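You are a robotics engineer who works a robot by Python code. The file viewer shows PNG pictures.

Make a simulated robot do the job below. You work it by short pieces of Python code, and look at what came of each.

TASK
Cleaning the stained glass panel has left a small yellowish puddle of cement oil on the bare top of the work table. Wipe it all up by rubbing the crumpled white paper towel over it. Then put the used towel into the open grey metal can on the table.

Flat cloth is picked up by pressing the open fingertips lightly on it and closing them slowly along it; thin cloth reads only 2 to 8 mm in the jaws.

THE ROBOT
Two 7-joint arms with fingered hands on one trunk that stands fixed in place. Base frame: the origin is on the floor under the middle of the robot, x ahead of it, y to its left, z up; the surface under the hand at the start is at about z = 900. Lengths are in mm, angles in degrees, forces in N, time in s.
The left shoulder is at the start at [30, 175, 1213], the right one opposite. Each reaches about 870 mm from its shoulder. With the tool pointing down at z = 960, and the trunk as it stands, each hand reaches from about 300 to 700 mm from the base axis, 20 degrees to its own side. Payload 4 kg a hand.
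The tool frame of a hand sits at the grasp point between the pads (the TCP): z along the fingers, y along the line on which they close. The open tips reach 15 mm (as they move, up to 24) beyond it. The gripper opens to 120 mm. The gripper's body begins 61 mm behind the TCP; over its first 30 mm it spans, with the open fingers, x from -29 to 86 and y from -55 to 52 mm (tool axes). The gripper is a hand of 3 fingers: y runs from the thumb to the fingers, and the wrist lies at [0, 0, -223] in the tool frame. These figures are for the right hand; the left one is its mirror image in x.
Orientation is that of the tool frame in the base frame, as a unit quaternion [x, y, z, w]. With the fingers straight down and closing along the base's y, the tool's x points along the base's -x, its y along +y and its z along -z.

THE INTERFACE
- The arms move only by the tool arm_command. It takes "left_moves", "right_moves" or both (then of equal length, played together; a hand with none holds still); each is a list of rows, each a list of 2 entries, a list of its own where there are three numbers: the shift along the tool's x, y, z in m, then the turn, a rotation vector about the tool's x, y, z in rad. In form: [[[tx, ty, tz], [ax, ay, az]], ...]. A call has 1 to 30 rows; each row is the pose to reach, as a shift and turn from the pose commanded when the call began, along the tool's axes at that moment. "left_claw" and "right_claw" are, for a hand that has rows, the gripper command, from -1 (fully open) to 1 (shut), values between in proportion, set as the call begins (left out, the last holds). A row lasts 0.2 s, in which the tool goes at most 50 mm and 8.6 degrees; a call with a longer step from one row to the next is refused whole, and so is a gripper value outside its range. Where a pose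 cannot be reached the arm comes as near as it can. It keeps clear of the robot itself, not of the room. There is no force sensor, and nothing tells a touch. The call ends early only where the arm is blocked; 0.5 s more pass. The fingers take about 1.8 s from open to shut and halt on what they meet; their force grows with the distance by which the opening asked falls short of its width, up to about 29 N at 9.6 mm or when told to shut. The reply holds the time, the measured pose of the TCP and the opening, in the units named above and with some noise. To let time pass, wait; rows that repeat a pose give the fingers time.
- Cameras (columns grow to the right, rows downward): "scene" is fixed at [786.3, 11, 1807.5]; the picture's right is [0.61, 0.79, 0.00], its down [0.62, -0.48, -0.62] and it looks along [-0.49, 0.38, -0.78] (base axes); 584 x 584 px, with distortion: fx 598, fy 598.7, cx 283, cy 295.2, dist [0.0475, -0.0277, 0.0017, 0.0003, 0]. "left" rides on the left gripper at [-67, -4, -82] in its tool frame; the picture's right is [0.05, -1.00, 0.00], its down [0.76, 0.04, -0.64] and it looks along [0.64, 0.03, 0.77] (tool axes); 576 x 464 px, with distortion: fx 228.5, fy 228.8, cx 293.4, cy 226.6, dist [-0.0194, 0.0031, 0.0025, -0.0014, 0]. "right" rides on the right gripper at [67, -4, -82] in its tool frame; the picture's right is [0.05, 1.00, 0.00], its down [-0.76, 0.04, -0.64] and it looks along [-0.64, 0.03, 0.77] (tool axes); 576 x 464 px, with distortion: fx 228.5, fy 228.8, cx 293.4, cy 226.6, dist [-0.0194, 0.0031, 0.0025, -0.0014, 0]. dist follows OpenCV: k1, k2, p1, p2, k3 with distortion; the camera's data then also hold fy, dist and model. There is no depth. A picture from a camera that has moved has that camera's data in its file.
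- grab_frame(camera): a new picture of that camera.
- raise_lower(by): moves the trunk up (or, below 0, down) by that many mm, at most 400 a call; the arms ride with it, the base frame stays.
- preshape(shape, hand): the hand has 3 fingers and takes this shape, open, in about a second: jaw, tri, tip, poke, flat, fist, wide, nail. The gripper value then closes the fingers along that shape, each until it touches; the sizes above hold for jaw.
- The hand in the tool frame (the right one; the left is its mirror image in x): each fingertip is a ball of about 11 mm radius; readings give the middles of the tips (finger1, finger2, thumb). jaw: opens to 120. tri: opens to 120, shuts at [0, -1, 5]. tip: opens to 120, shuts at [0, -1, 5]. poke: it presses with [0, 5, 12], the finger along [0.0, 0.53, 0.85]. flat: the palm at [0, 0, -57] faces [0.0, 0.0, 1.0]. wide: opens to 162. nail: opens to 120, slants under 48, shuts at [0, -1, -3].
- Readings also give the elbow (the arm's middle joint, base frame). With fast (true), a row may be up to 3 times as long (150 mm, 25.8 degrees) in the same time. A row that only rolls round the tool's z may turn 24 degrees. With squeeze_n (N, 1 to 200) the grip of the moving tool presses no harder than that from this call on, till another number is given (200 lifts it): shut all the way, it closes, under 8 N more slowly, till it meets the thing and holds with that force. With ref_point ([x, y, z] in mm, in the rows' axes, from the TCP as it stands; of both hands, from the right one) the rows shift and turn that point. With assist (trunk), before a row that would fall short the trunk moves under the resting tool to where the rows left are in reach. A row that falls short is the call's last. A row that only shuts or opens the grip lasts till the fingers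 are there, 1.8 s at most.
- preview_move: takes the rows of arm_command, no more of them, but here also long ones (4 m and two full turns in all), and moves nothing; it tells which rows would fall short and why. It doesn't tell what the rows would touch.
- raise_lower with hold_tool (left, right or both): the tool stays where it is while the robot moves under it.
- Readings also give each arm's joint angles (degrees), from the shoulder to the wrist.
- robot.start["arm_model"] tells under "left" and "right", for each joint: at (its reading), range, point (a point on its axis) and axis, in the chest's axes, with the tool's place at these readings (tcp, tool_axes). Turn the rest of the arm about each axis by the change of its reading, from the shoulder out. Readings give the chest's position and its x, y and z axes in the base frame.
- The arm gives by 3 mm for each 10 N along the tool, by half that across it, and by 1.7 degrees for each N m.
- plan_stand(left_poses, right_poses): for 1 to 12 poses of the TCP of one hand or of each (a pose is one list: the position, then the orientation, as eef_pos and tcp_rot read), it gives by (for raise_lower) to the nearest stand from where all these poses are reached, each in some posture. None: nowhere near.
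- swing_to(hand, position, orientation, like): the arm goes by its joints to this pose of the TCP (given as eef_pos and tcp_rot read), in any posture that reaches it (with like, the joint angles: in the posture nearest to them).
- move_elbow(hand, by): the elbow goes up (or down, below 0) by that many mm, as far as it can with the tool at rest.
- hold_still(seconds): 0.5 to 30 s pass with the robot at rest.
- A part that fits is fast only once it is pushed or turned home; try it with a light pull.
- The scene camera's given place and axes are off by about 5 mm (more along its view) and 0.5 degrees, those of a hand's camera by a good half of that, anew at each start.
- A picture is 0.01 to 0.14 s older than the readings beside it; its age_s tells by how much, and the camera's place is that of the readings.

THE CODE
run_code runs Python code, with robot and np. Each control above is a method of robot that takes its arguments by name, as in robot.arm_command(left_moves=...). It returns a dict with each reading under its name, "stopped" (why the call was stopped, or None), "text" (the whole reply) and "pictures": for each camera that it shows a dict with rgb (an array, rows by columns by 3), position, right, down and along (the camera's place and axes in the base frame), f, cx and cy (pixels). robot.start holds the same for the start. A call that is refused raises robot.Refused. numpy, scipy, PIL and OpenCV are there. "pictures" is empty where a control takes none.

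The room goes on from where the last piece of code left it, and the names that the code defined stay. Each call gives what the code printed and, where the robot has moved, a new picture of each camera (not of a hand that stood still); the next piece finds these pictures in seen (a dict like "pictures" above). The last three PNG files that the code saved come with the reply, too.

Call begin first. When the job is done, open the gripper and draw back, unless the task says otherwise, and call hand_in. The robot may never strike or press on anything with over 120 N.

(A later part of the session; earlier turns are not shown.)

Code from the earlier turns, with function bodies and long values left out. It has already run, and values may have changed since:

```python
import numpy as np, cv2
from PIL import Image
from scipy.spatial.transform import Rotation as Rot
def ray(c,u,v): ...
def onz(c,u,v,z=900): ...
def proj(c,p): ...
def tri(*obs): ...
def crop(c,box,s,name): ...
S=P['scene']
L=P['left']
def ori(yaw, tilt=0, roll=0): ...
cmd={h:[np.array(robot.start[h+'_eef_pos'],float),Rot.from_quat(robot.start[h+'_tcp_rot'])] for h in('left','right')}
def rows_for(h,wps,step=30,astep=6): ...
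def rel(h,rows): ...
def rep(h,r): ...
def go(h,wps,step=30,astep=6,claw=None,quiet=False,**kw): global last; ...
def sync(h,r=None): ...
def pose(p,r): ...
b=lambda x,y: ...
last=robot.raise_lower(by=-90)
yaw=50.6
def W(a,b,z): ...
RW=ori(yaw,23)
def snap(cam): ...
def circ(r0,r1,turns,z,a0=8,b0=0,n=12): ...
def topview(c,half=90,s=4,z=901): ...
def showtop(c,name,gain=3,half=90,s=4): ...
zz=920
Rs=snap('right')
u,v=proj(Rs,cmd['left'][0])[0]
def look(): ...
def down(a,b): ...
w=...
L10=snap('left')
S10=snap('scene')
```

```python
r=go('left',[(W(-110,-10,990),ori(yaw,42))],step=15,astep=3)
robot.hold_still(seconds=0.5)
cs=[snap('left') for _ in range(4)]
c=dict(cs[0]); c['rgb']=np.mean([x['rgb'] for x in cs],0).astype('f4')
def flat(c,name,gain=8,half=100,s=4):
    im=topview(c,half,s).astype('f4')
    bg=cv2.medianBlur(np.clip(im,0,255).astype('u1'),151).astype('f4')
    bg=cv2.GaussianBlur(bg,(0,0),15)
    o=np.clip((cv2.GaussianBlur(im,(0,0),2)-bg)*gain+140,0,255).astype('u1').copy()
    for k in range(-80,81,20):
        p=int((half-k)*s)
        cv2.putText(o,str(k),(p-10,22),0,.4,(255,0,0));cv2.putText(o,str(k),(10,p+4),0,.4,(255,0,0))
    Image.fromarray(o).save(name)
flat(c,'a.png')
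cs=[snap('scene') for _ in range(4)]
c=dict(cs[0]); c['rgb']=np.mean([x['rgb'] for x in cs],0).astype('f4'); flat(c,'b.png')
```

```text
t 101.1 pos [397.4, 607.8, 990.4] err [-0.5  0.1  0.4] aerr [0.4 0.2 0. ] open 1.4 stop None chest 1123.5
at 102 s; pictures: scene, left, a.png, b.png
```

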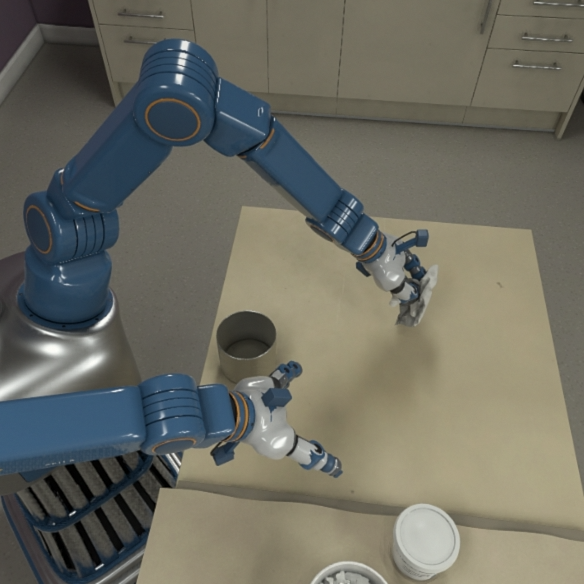

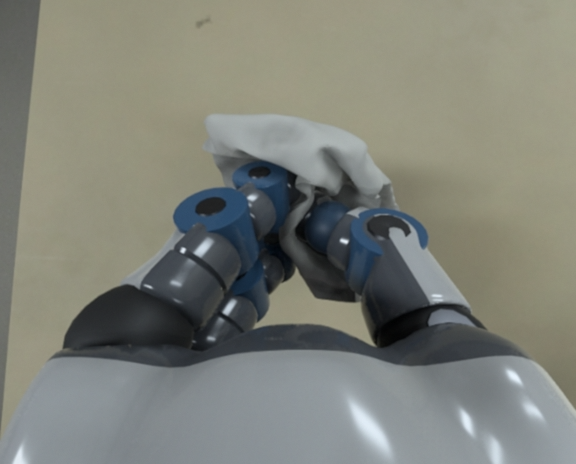

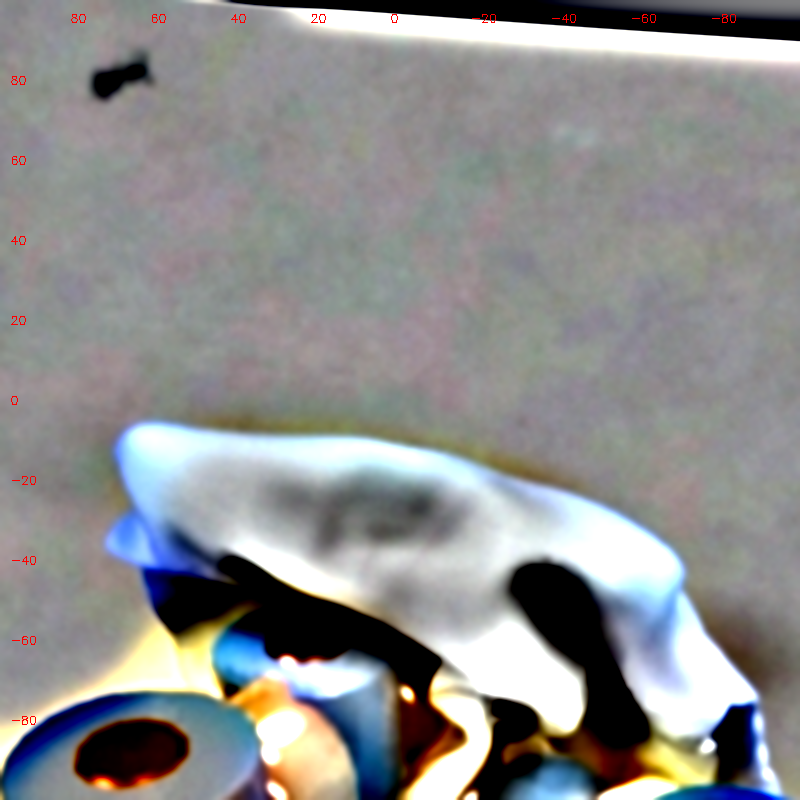

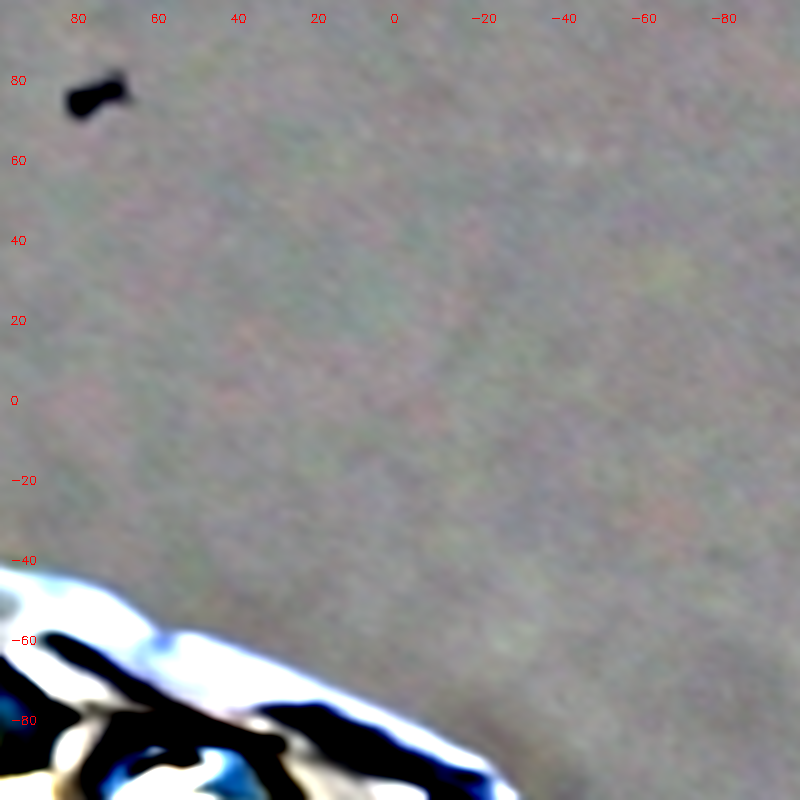

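```python
flat(L10,'a.png')
tgt=([390,130,1130],ori(100,25))
print(robot.preview_move(right_moves=rel('right',rows_for('right',[tgt])))['text'])
print(robot.preview_move(left_moves=rel('left',rows_for('left',[([400,520,1080],ori(45,20)),([370,400,1100],ori(35,0)),([303,318,1060],ori(35,0)),([303,318,960],ori(35,0))],step=50,astep=8)))['text'])
```

```text
every row is in reach
right fingertips at the last pose, as now bent (base frame): [[323.0, 107.0, 1120.0], [318.0, 134.0, 1133.0], [460.0, 144.0, 1128.0]]
every row is in reach
left fingertips at the last pose, as now bent (base frame): [[314.0, 332.0, 955.0], [285.0, 310.0, 956.0], [308.0, 310.0, 959.0]]
at 102 s; pictures: scene, a.png
```

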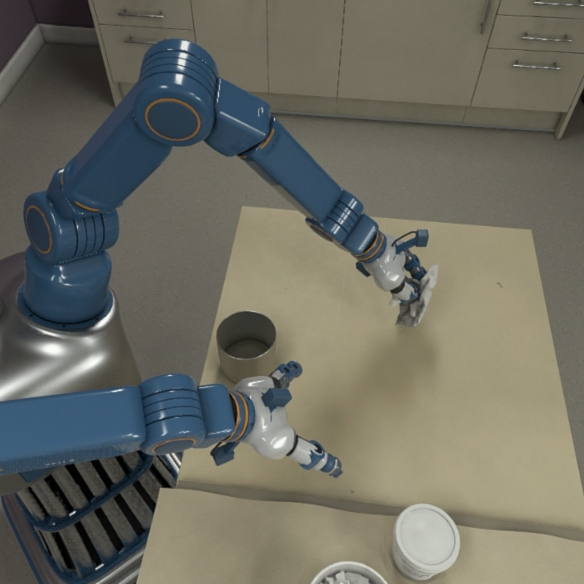

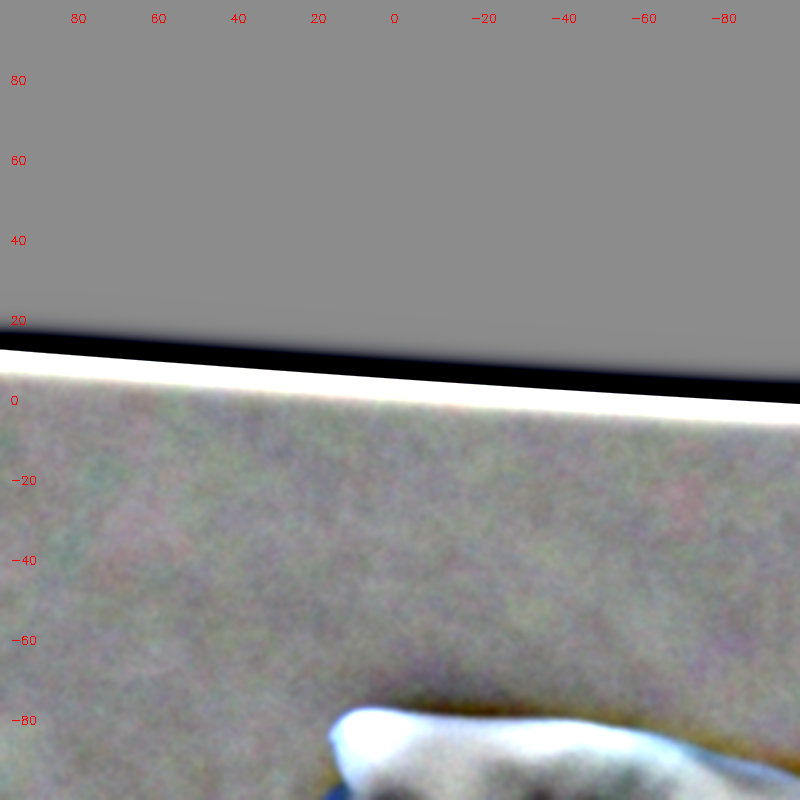

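```python
r=go('right',[([470,200,1130],ori(85,35)),([400,130,1130],ori(100,25))],step=30,astep=6)
r=go('left',[([400,540,1080],ori(45,20)),([370,420,1100],ori(35,0))],step=20,astep=4)
robot.hold_still(seconds=0.5)
R11=snap('right');L11=snap('left');S11=snap('scene')
print(r['left_joint angles'],r['left_elbow'])
```

```text
t 104.0 pos [402.0, 131.3, 1131.1] err [2.  1.3 1.1] aerr [0.  0.2 0. ] open 120.0 stop None chest 1123.5
t 107.1 pos [369.7, 420.6, 1100.2] err [-0.3  0.6  0.2] aerr [ 0.2  0.1 -0. ] open 0.7 stop None chest 1123.5
[22.0, 6.1, -4.0, 101.0, -19.1, 65.1, 106.0] [96.2, 316.0, 1423.2]
at 108 s; pictures: scene, right, left
```

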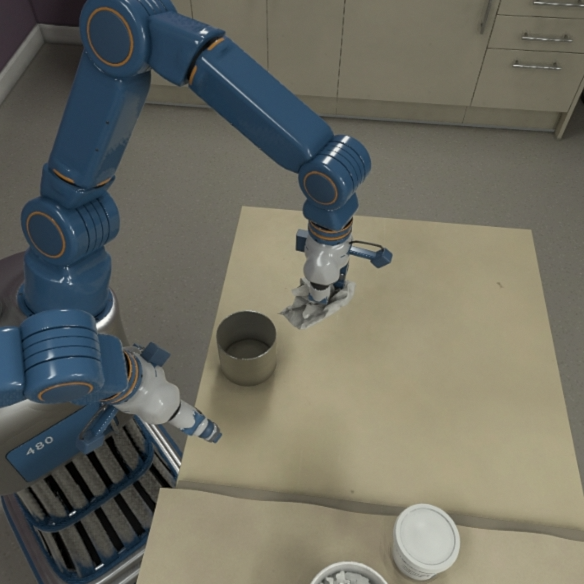

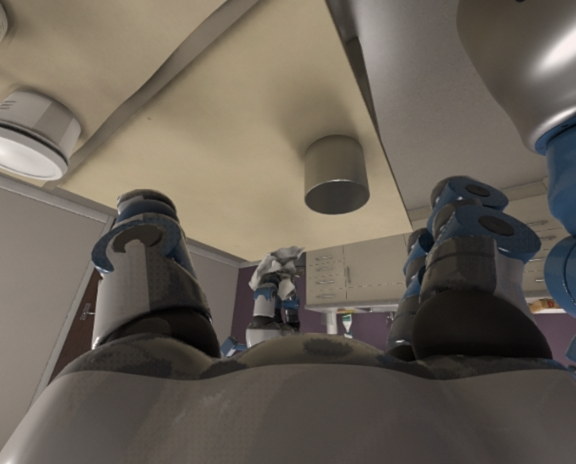

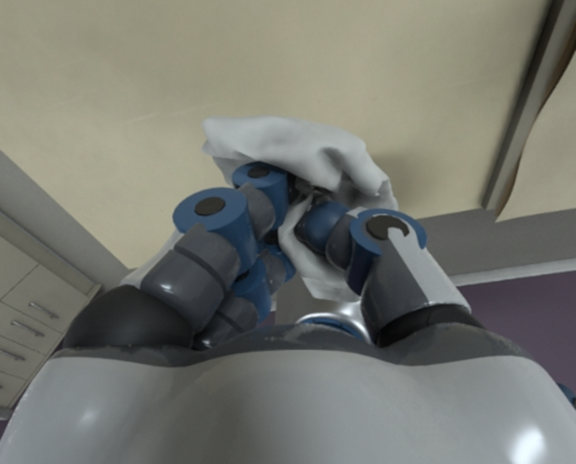

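```python
from scipy.optimize import least_squares
ptsS=[(180+x/5-.4,270+y/5-.4) for x,y in [(184,325),(482,320),(335,205),(335,446),(230,243),(435,235),(225,412),(440,405)]]
ptsL=[(290+x/5-.4,30+y/5-.4) for x,y in [(175,430),(514,340),(350,205),(330,571),(215,290),(470,250),(240,550),(470,490)]]
crop(R11,(290,120,390,230),8,'a.png')
ptsR=[(304.3,198),(369,195.5),(336,213.3),(336,180.5)]
th=np.linspace(0,2*np.pi,720)
def res(x,sets):
    C=np.c_[x[0]+x[3]*np.cos(th),x[1]+x[3]*np.sin(th),np.full_like(th,x[2])]
    o=[]
    for c,pts,wt in sets:
        q=proj(c,C)
        o+=[wt*np.min(np.linalg.norm(q-np.array(p),axis=1)) for p in pts]
    return o
for sets in ([(S,ptsS,.5),(L,ptsL,1),(R11,ptsR,1)],[(L,ptsL,1),(R11,ptsR,1)]):
    f=least_squares(res,[303,318,985,52],args=(sets,),diff_step=1e-3); print(f.x.round(1),np.round(f.fun,1))
print(onz(R11,333,135.5,901))
```

```text
[298.1 317.8 985.9  48.6] [2.2 1.5 0.3 0.  1.4 0.8 1.5 1.1 0.1 0.4 1.5 1.1 1.3 0.5 0.8 0.8 0.8 1.3
 0.1 1.3]
[298.6 318.6 986.1  48.4] [0.4 0.  1.1 0.7 0.8 0.3 0.7 0.2 1.1 2.  0.2 0.9]
[313.16934413 275.35860062 901.        ]
at 108 s; pictures: a.png
```

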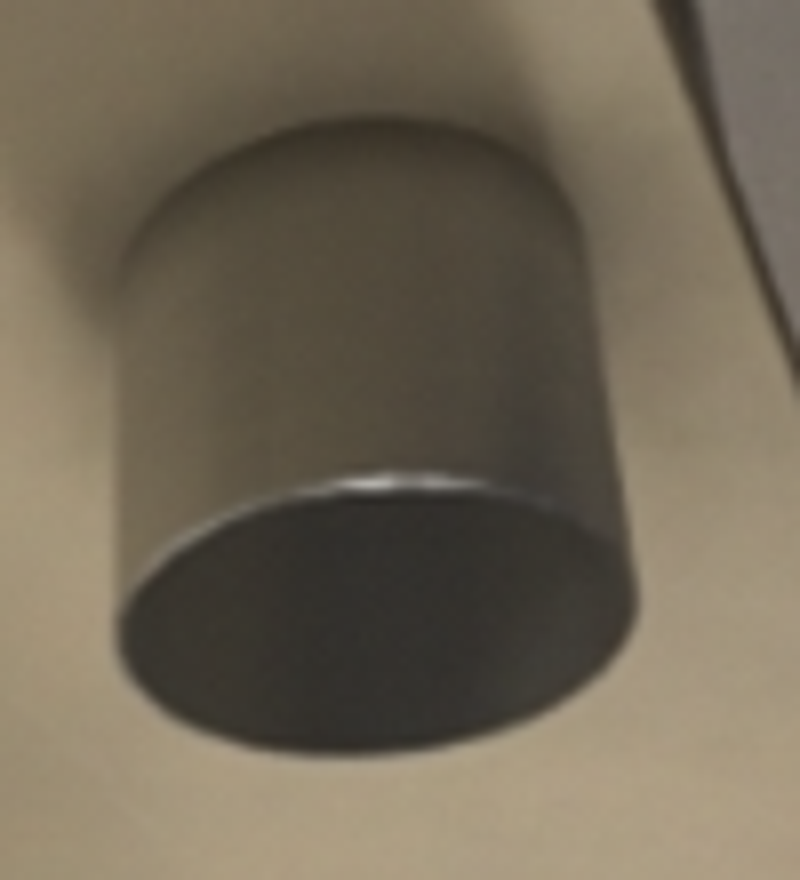

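```python
CAN=np.array([298.5,318.])
RC=ori(35,0)
r=go('left',[([310,335,1080],RC),([298.5,318,1035],RC)],step=15)
robot.hold_still(seconds=0.5)
def views():
    global Rr_,Ss_,Ll_
    Rr_=snap('right');Ss_=snap('scene');Ll_=snap('left')
    u,v=proj(Rr_,[CAN[0],CAN[1],1000])[0]
    Image.fromarray(np.clip(Rr_['rgb']*1.3,0,255).astype('u1')).crop((int(u-70),int(v-70),int(u+70),int(v+70))).rotate(180).resize((840,840),Image.BICUBIC).save('a.png')
    crop(Ss_,(180,255,320,395),6,'b.png')
views()
```

```text
t 110.5 pos [297.4, 316.7, 1034.0] err [-1.1 -1.3 -1. ] aerr [ 0.2  0.1 -0. ] open 0.7 stop None chest 1123.5
at 111 s; pictures: scene, left, a.png, b.png
```

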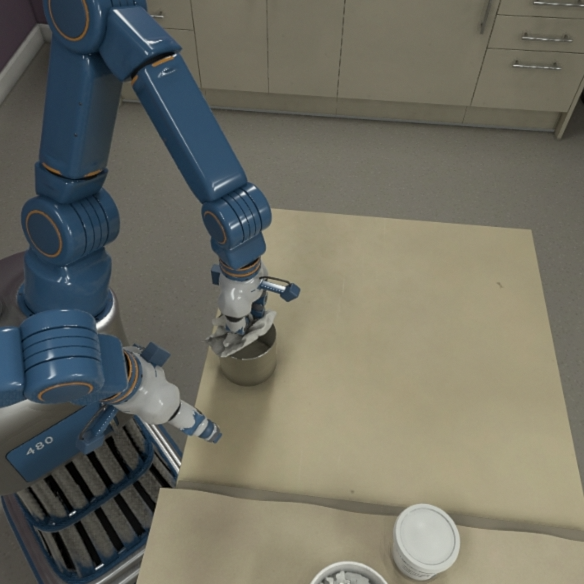

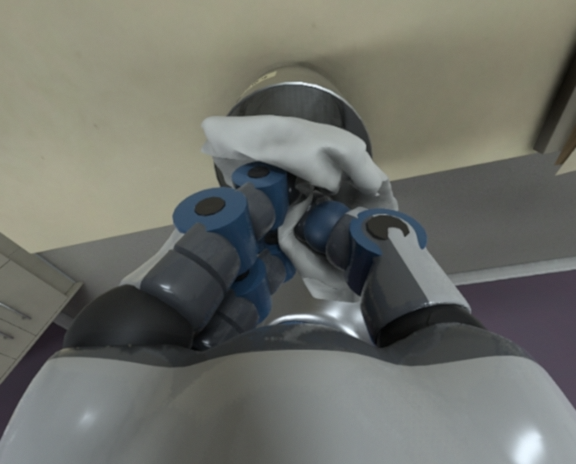

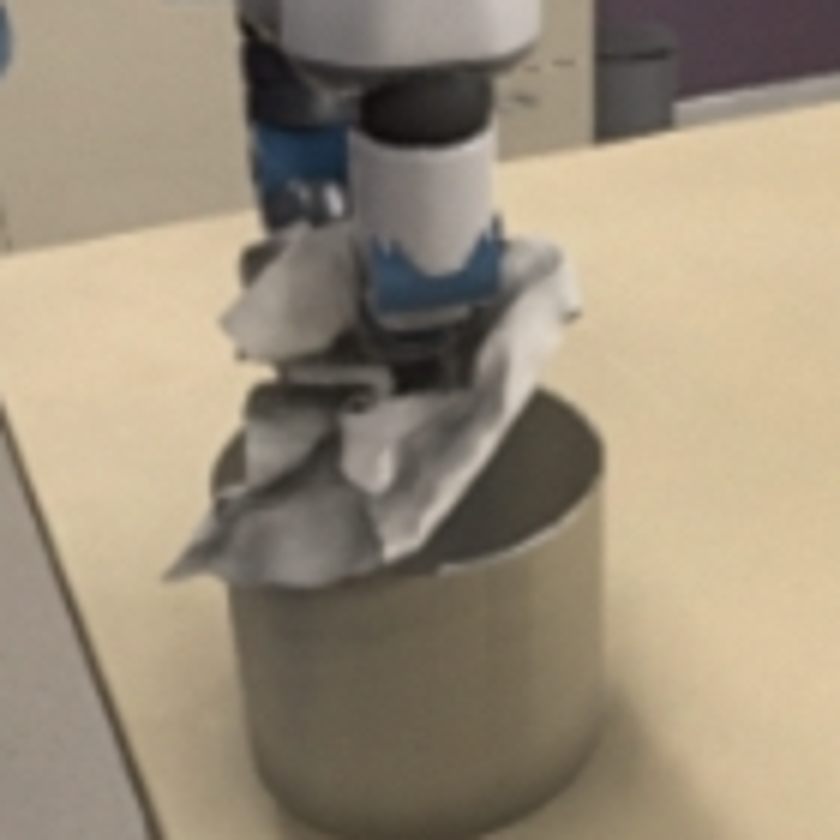

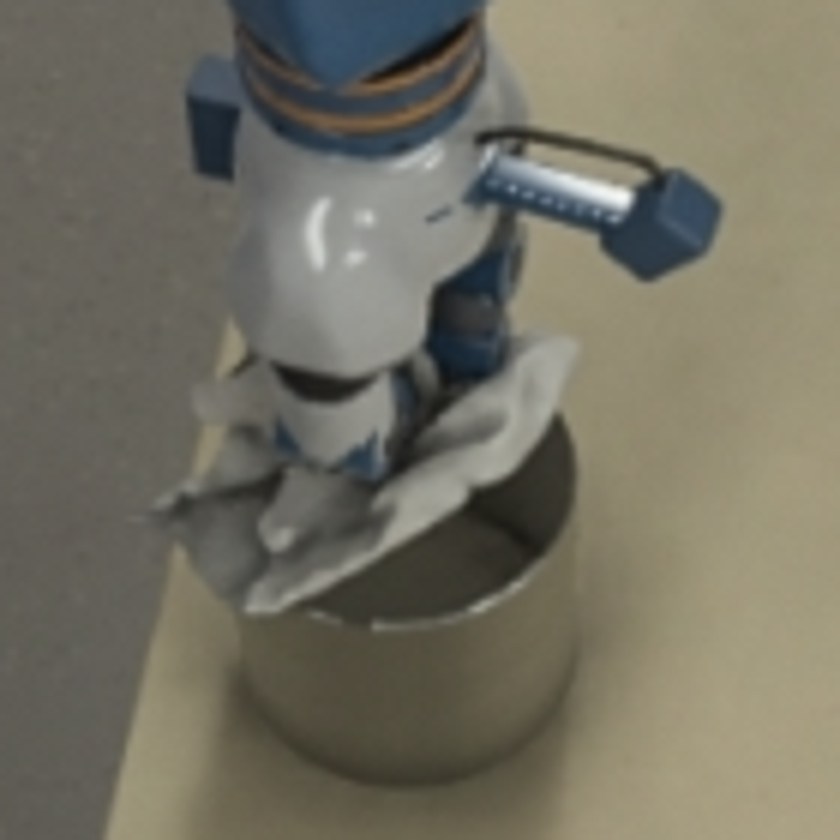

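```python
def trv(ps,pr):
    u,v=proj(Rr_,[CAN[0],CAN[1],1000])[0]; u0,v0=int(u-70),int(v-70)
    p,e=tri((Ss_,180+ps[0]/6-.42,255+ps[1]/6-.42),(Rr_,u0+140-pr[0]/6-.58,v0+140-pr[1]/6-.58))
    return p.round(),np.round(e,1),cmd['left'][1].inv().apply(p-cmd['left'][0]).round()
for a_,b_ in [((135,517),(165,578)),((248,607),(385,560)),((575,340),(560,250)),((197,410),(222,322)),((278,545),(378,488))]:
    print(trv(a_,b_))
```

```text
(array([271., 244., 999.]), array([1.7, 1.7]), array([ 65., -45.,  36.]))
(array([ 320.,  248., 1009.]), array([1.4, 1.4]), array([ 23., -69.,  26.]))
(array([ 321.,  358., 1034.]), array([4.7, 4.7]), array([-41.,  20.,   1.]))
(array([ 285.,  259., 1052.]), array([0.2, 0.2]), array([ 45., -40., -17.]))
(array([ 312.,  264., 1016.]), array([1.4, 1.4]), array([ 20., -52.,  19.]))
at 111 s; pictures: none, as the robot has not moved
```

```python
RT=lambda a:Rot.from_euler('x',a,degrees=True)*RC
wp=[([300,330,1060],RC),([300,337,1075],RT(27)),([300,337,1015],RT(27))]
print(robot.preview_move(left_moves=rel('left',rows_for('left',wp,step=20,astep=5)))['text'])
r=go('left',wp[:2],step=15,astep=4)
r=go('left',[([300,337,1040],RT(27))],step=10,astep=4)
robot.hold_still(seconds=0.5); views()
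```

```text
every row is in reach
left fingertips at the last pose, as now bent (base frame): [[311.0, 352.0, 1017.0], [282.0, 332.0, 1007.0], [304.0, 331.0, 1011.0]]
t 113.3 pos [300.5, 337.6, 1073.8] err [ 0.5  0.6 -1.2] aerr [ 0.1 -0.1 -0.1] open 0.7 stop None chest 1123.5
t 114.7 pos [299.9, 337.1, 1038.8] err [-0.1  0.1 -1.2] aerr [ 0.1  0.1 -0.3] open 0.7 stop None chest 1123.5
at 115 s; pictures: scene, left, a.png, b.png
```

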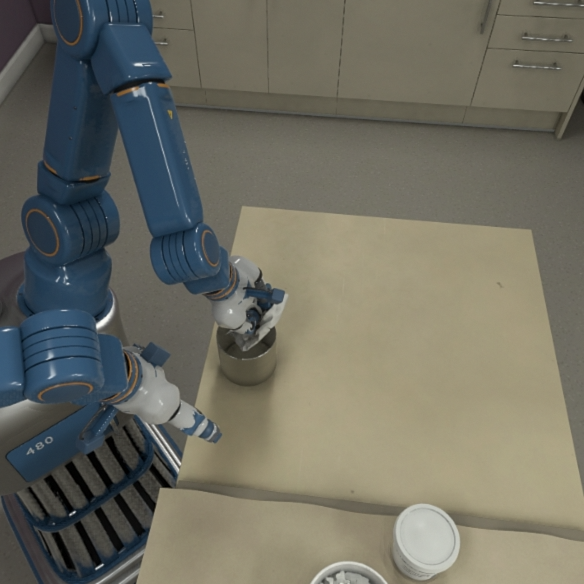

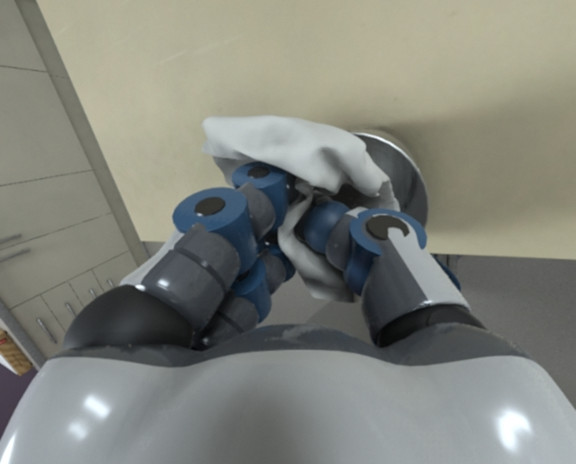

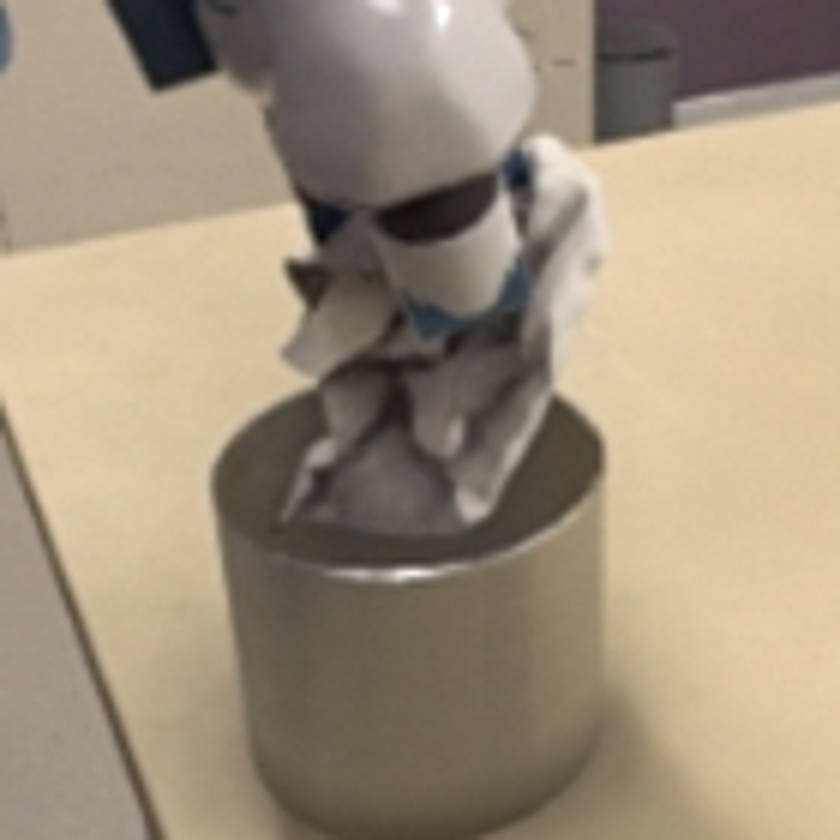

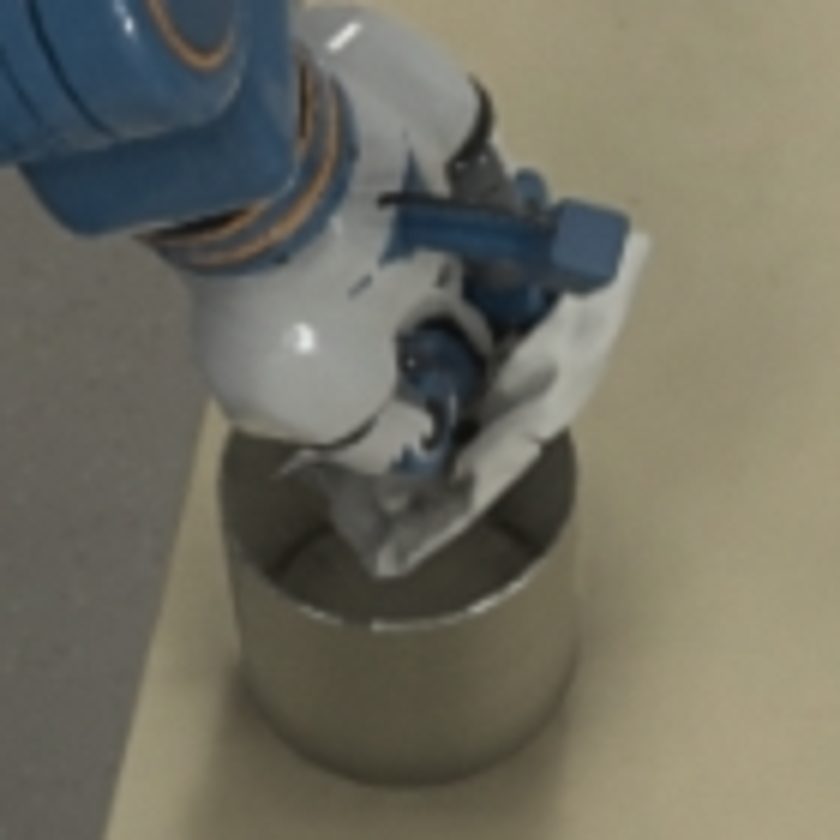

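```python
r=go('left',[([299,329,1015],RT(27)),([298,323,998],RT(17))],step=6,astep=2.5)
robot.hold_still(seconds=0.5); views()
```

```text
t 117.5 pos [298.9, 322.6, 999.2] err [ 0.9 -0.4  1.2] aerr [ 0.  -0.1 -0.2] open 0.7 stop None chest 1123.5
at 118 s; pictures: scene, left, a.png, b.png
```

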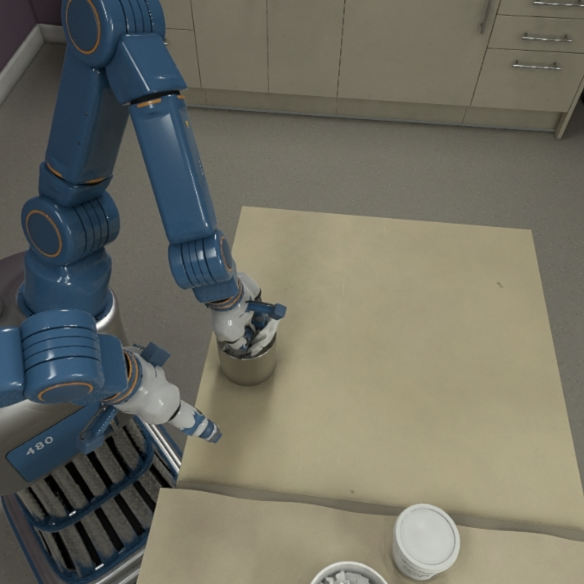

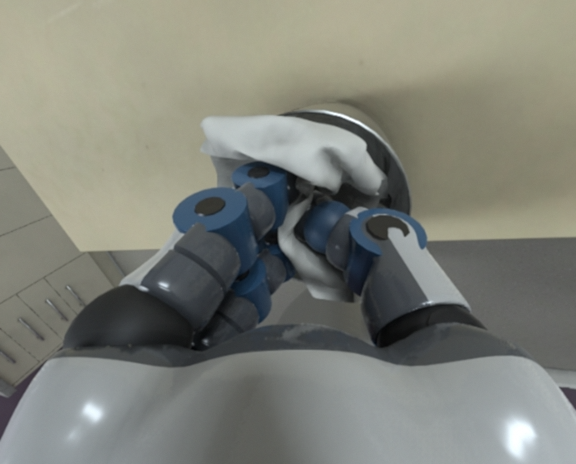

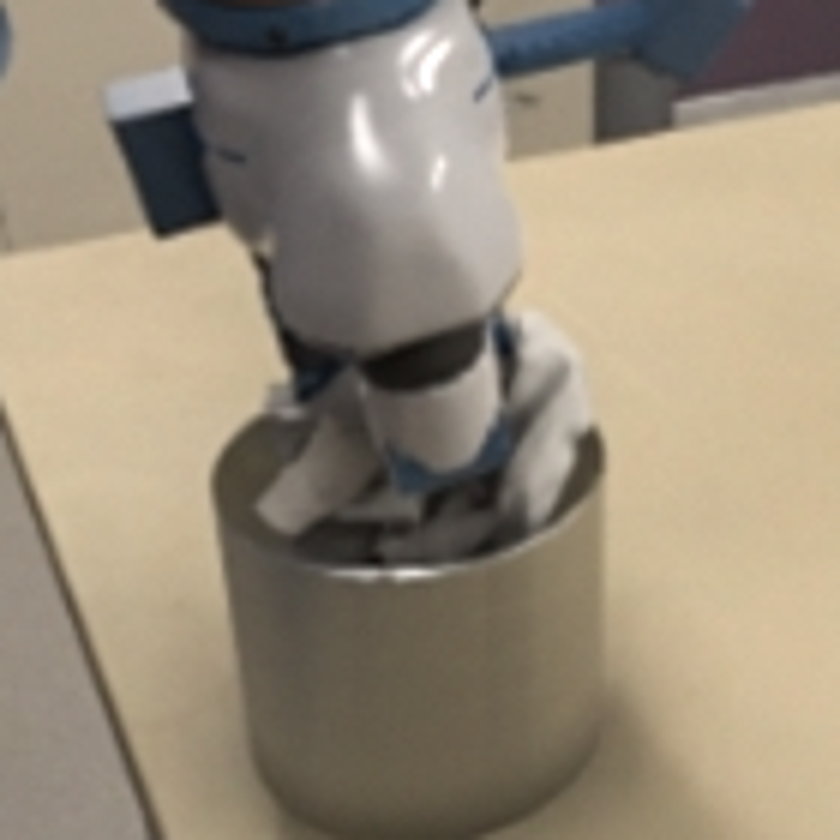

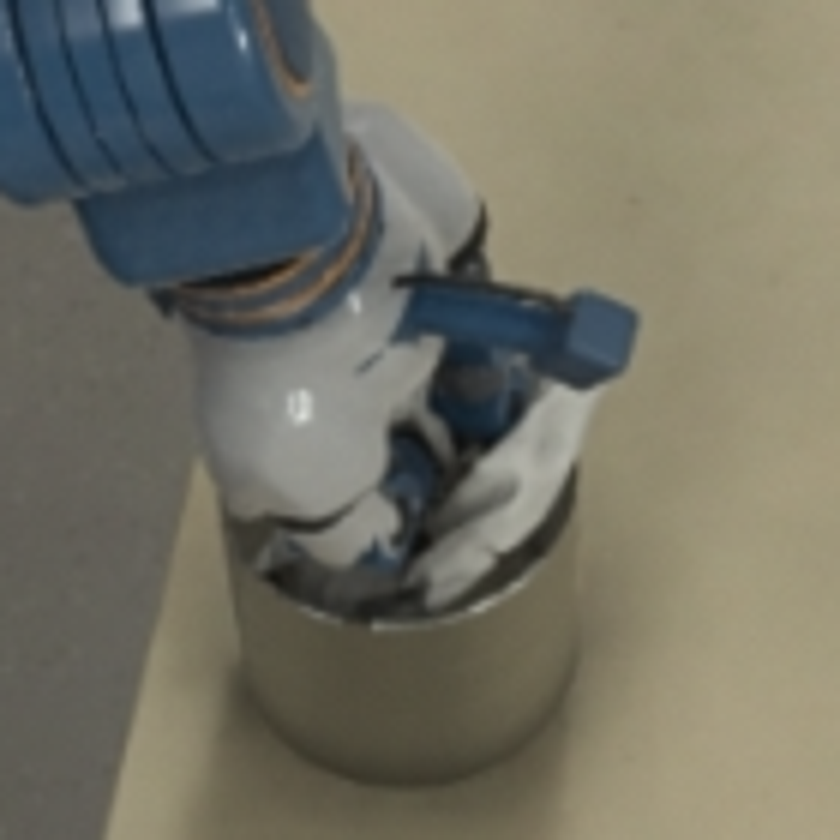

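```python
r=go('left',[([298,319,988],RT(7)),([297.5,319,980],RT(2))],step=4,astep=2.5)
robot.hold_still(seconds=0.5); views()
```

```text
t 120.0 pos [298.2, 317.9, 979.8] err [ 0.7 -1.1 -0.2] aerr [ 0.5 -0.1 -0.3] open 0.7 stop None chest 1123.5
at 120 s; pictures: scene, left, a.png, b.png
```

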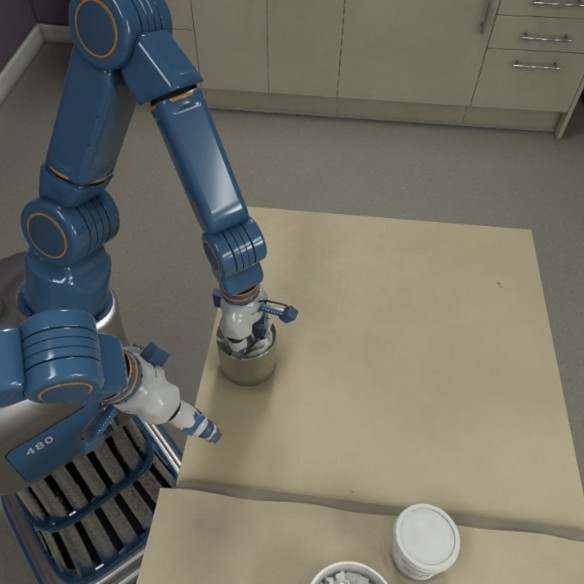

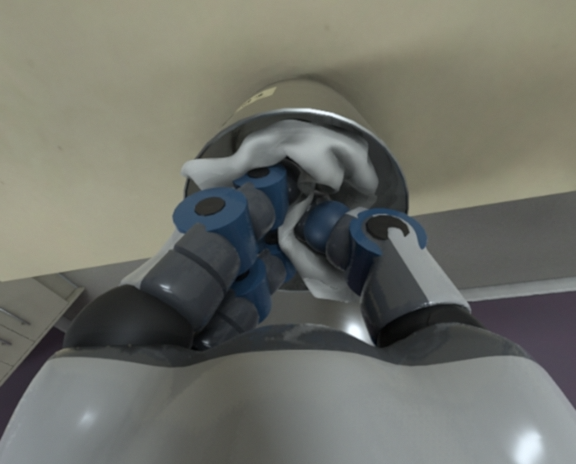

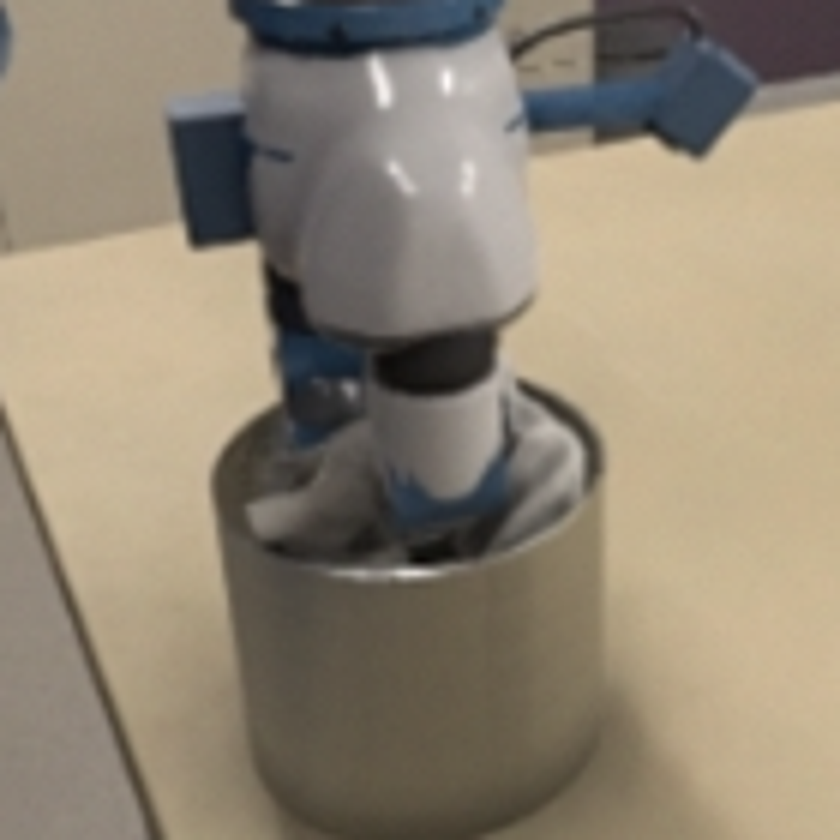

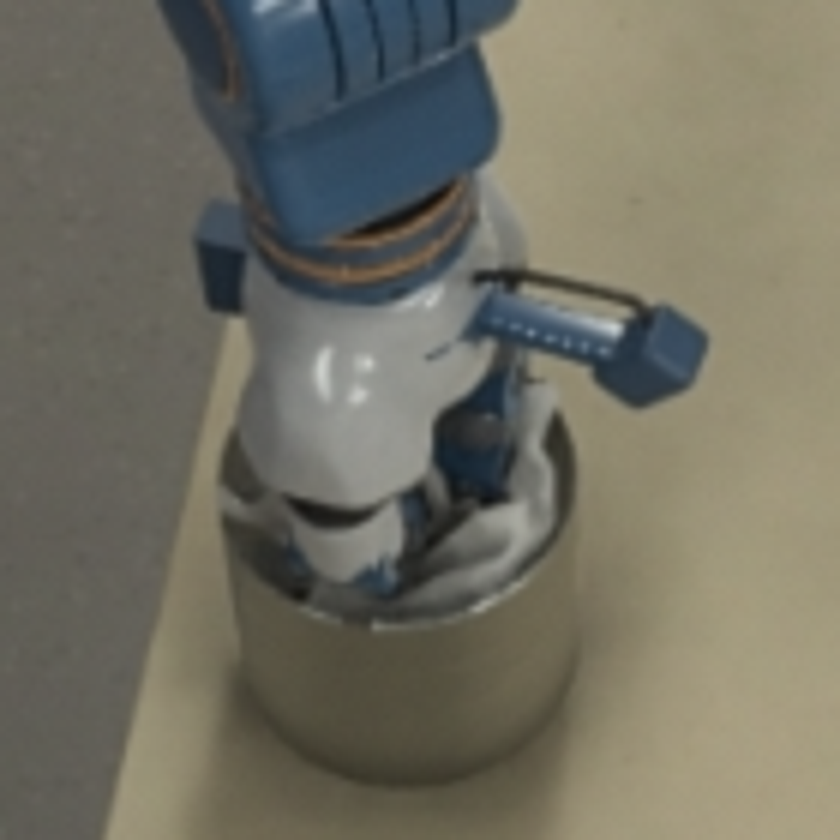

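```python
ty=RC.apply([0,1,0])
c0=np.r_[CAN,0]+3*ty
r=go('left',[(c0+[0,0,974],RC)],step=3,astep=2)
r=go('left',[(c0+[0,0,981],RC)],step=4,astep=2)
r=go('left',[(cmd['left'][0],None)]*4,claw=0.6); print(r['left_fingertips'])
robot.hold_still(seconds=1); views()
```

```text
t 121.3 pos [297.7, 320.6, 973.4] err [ 0.9  0.1 -0.6] aerr [-0.1  0.1 -0.2] open 0.7 stop None chest 1123.5
t 122.1 pos [296.7, 319.8, 980.9] err [-0.1 -0.7 -0.1] aerr [-0.1  0.1 -0. ] open 0.7 stop None chest 1123.5
t 124.0 pos [297.5, 318.7, 982.9] err [ 0.7 -1.8  1.9] aerr [-0. -0. -0.] open 25.5 stop None chest 1123.5
[[-14.8, 23.0, 4.1], [14.7, 21.9, 4.2], [0.6, -22.7, 3.2]]
at 125 s; pictures: scene, left, a.png, b.png
```

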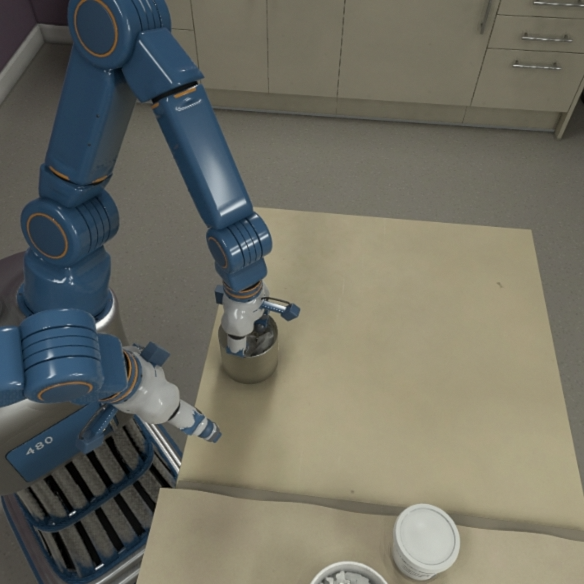

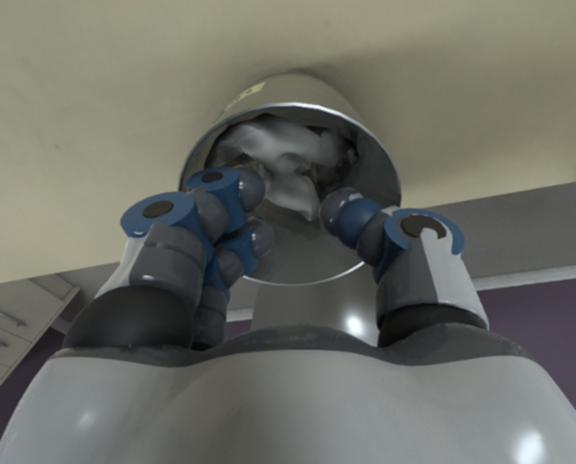

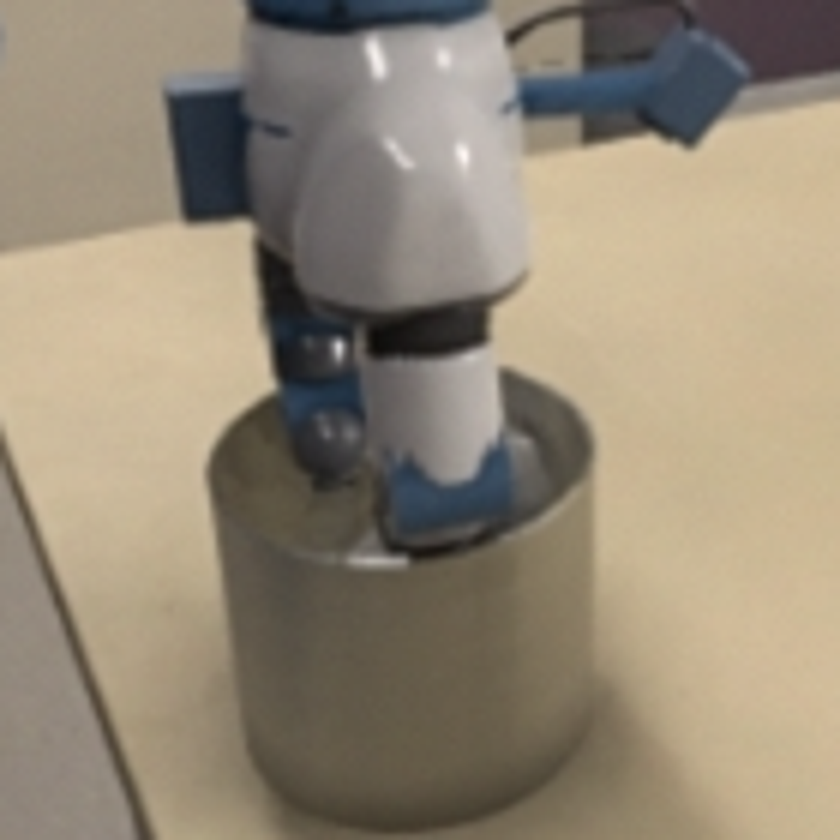

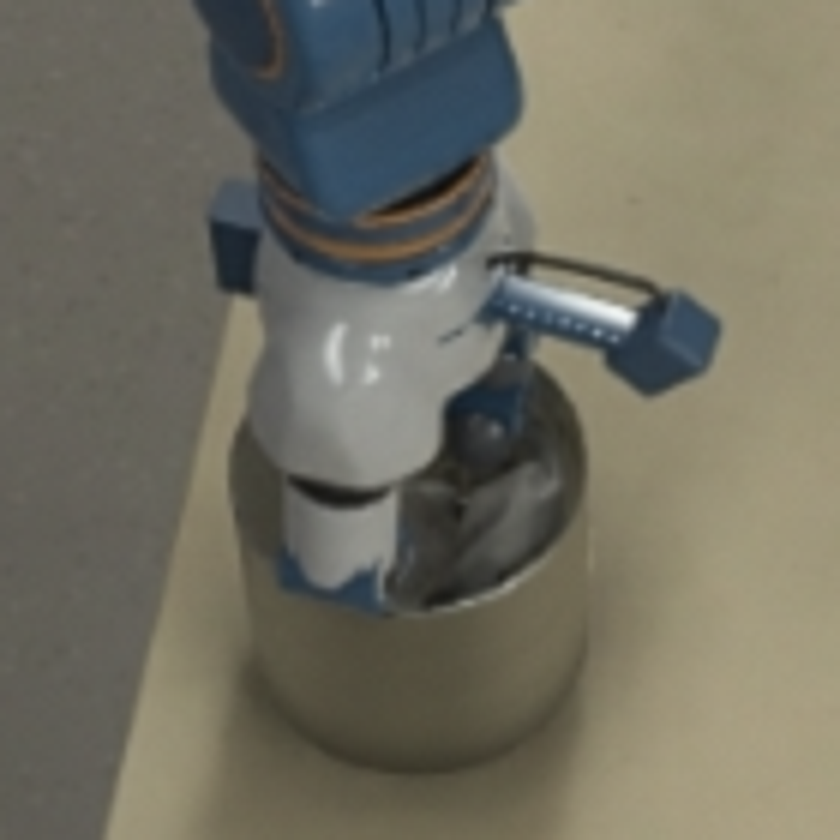

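```python
p=cmd['left'][0].copy()
r=go('left',[(p+[0,0,25],None)],step=5)
r=go('left',[(p+[0,0,100],None)],step=15)
r=go('left',[(p+[20,15,130],None)]*5,claw=-1)
robot.hold_still(seconds=1); views()
u,v=proj(Ll_,[CAN[0],CAN[1],960])[0]; crop(Ll_,(int(u-80),int(v-80),int(u+80),int(v+80)),5,'c.png')
```

```text
t 126.9 pos [297.8, 321.2, 1006.7] err [1.  0.7 0.7] aerr [-0.1  0.1 -0. ] open 23.4 stop None chest 1123.5
t 128.3 pos [298.2, 318.1, 1080.7] err [ 1.4 -2.4 -0.3] aerr [-0.1  0.1 -0. ] open 23.4 stop None chest 1122.9
t 129.9 pos [317.6, 334.4, 1110.5] err [ 0.8 -1.1 -0.5] aerr [-0.1  0.1 -0. ] open 118.9 stop None chest 1122.9
at 131 s; pictures: scene, left, a.png, b.png, c.png
```

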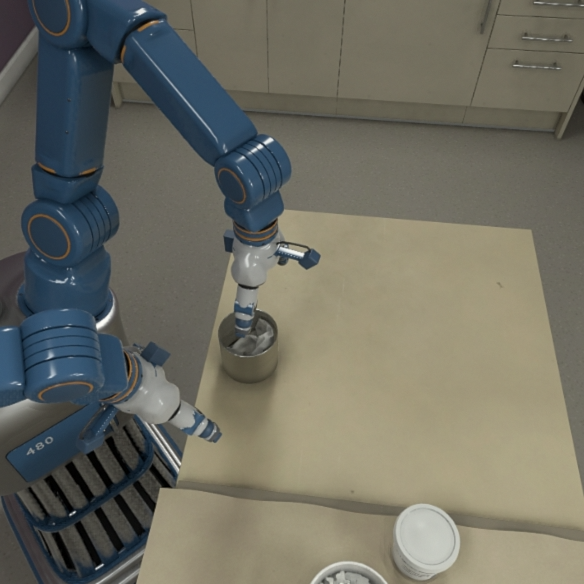

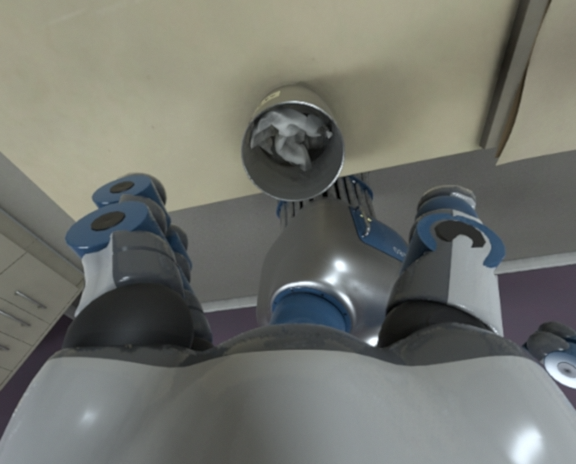

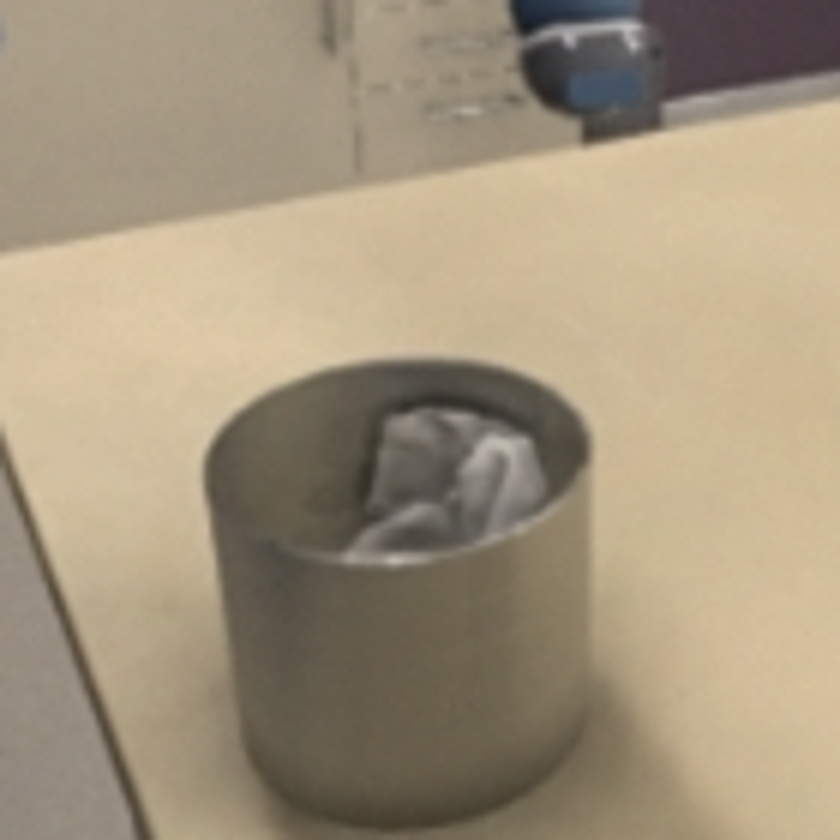

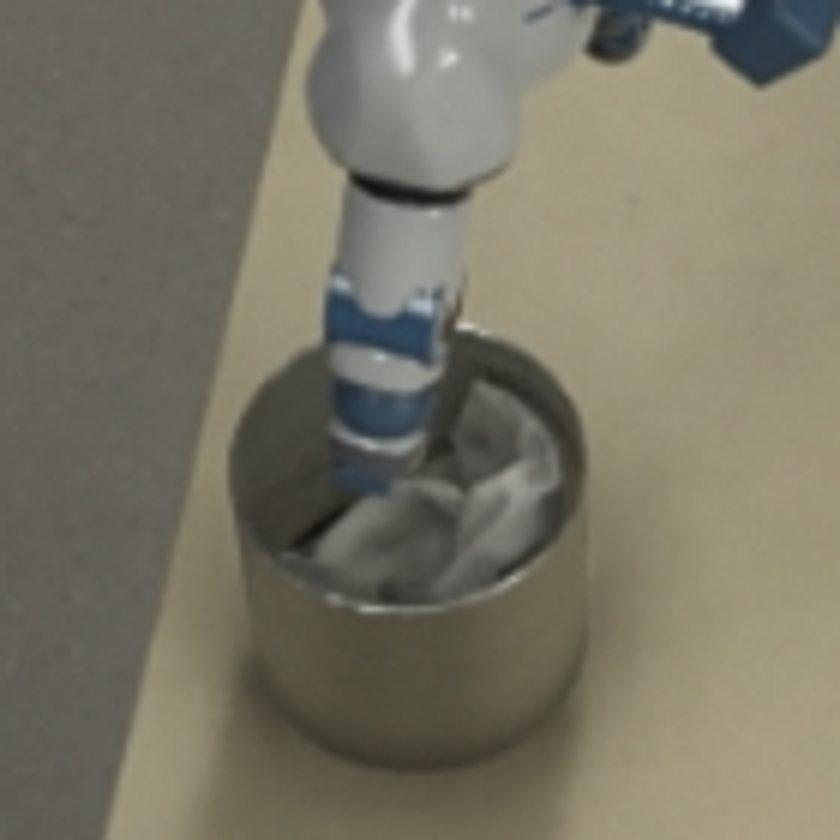

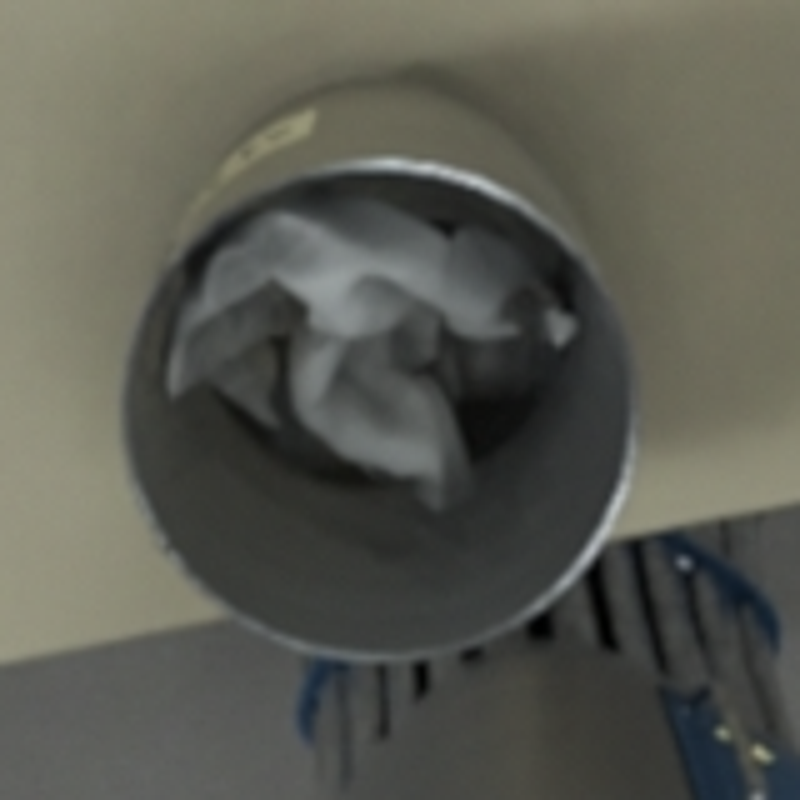

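```python
r=go('left',[(W(-120,0,1100),ori(yaw,20)),(W(-45,0,1000),ori(yaw,30))],step=30,astep=6)
robot.hold_still(seconds=0.5)
cs=[snap('left') for _ in range(4)]
c=dict(cs[0]); c['rgb']=np.mean([x['rgb'] for x in cs],0).astype('f4'); flat(c,'a.png')
```

```text
t 134.3 pos [432.2, 663.3, 998.9] err [ 0.8 -0.9 -1.1] aerr [ 0.1  0.1 -0.2] open 119.3 stop None chest 1122.9
at 135 s; pictures: scene, left, a.png
```

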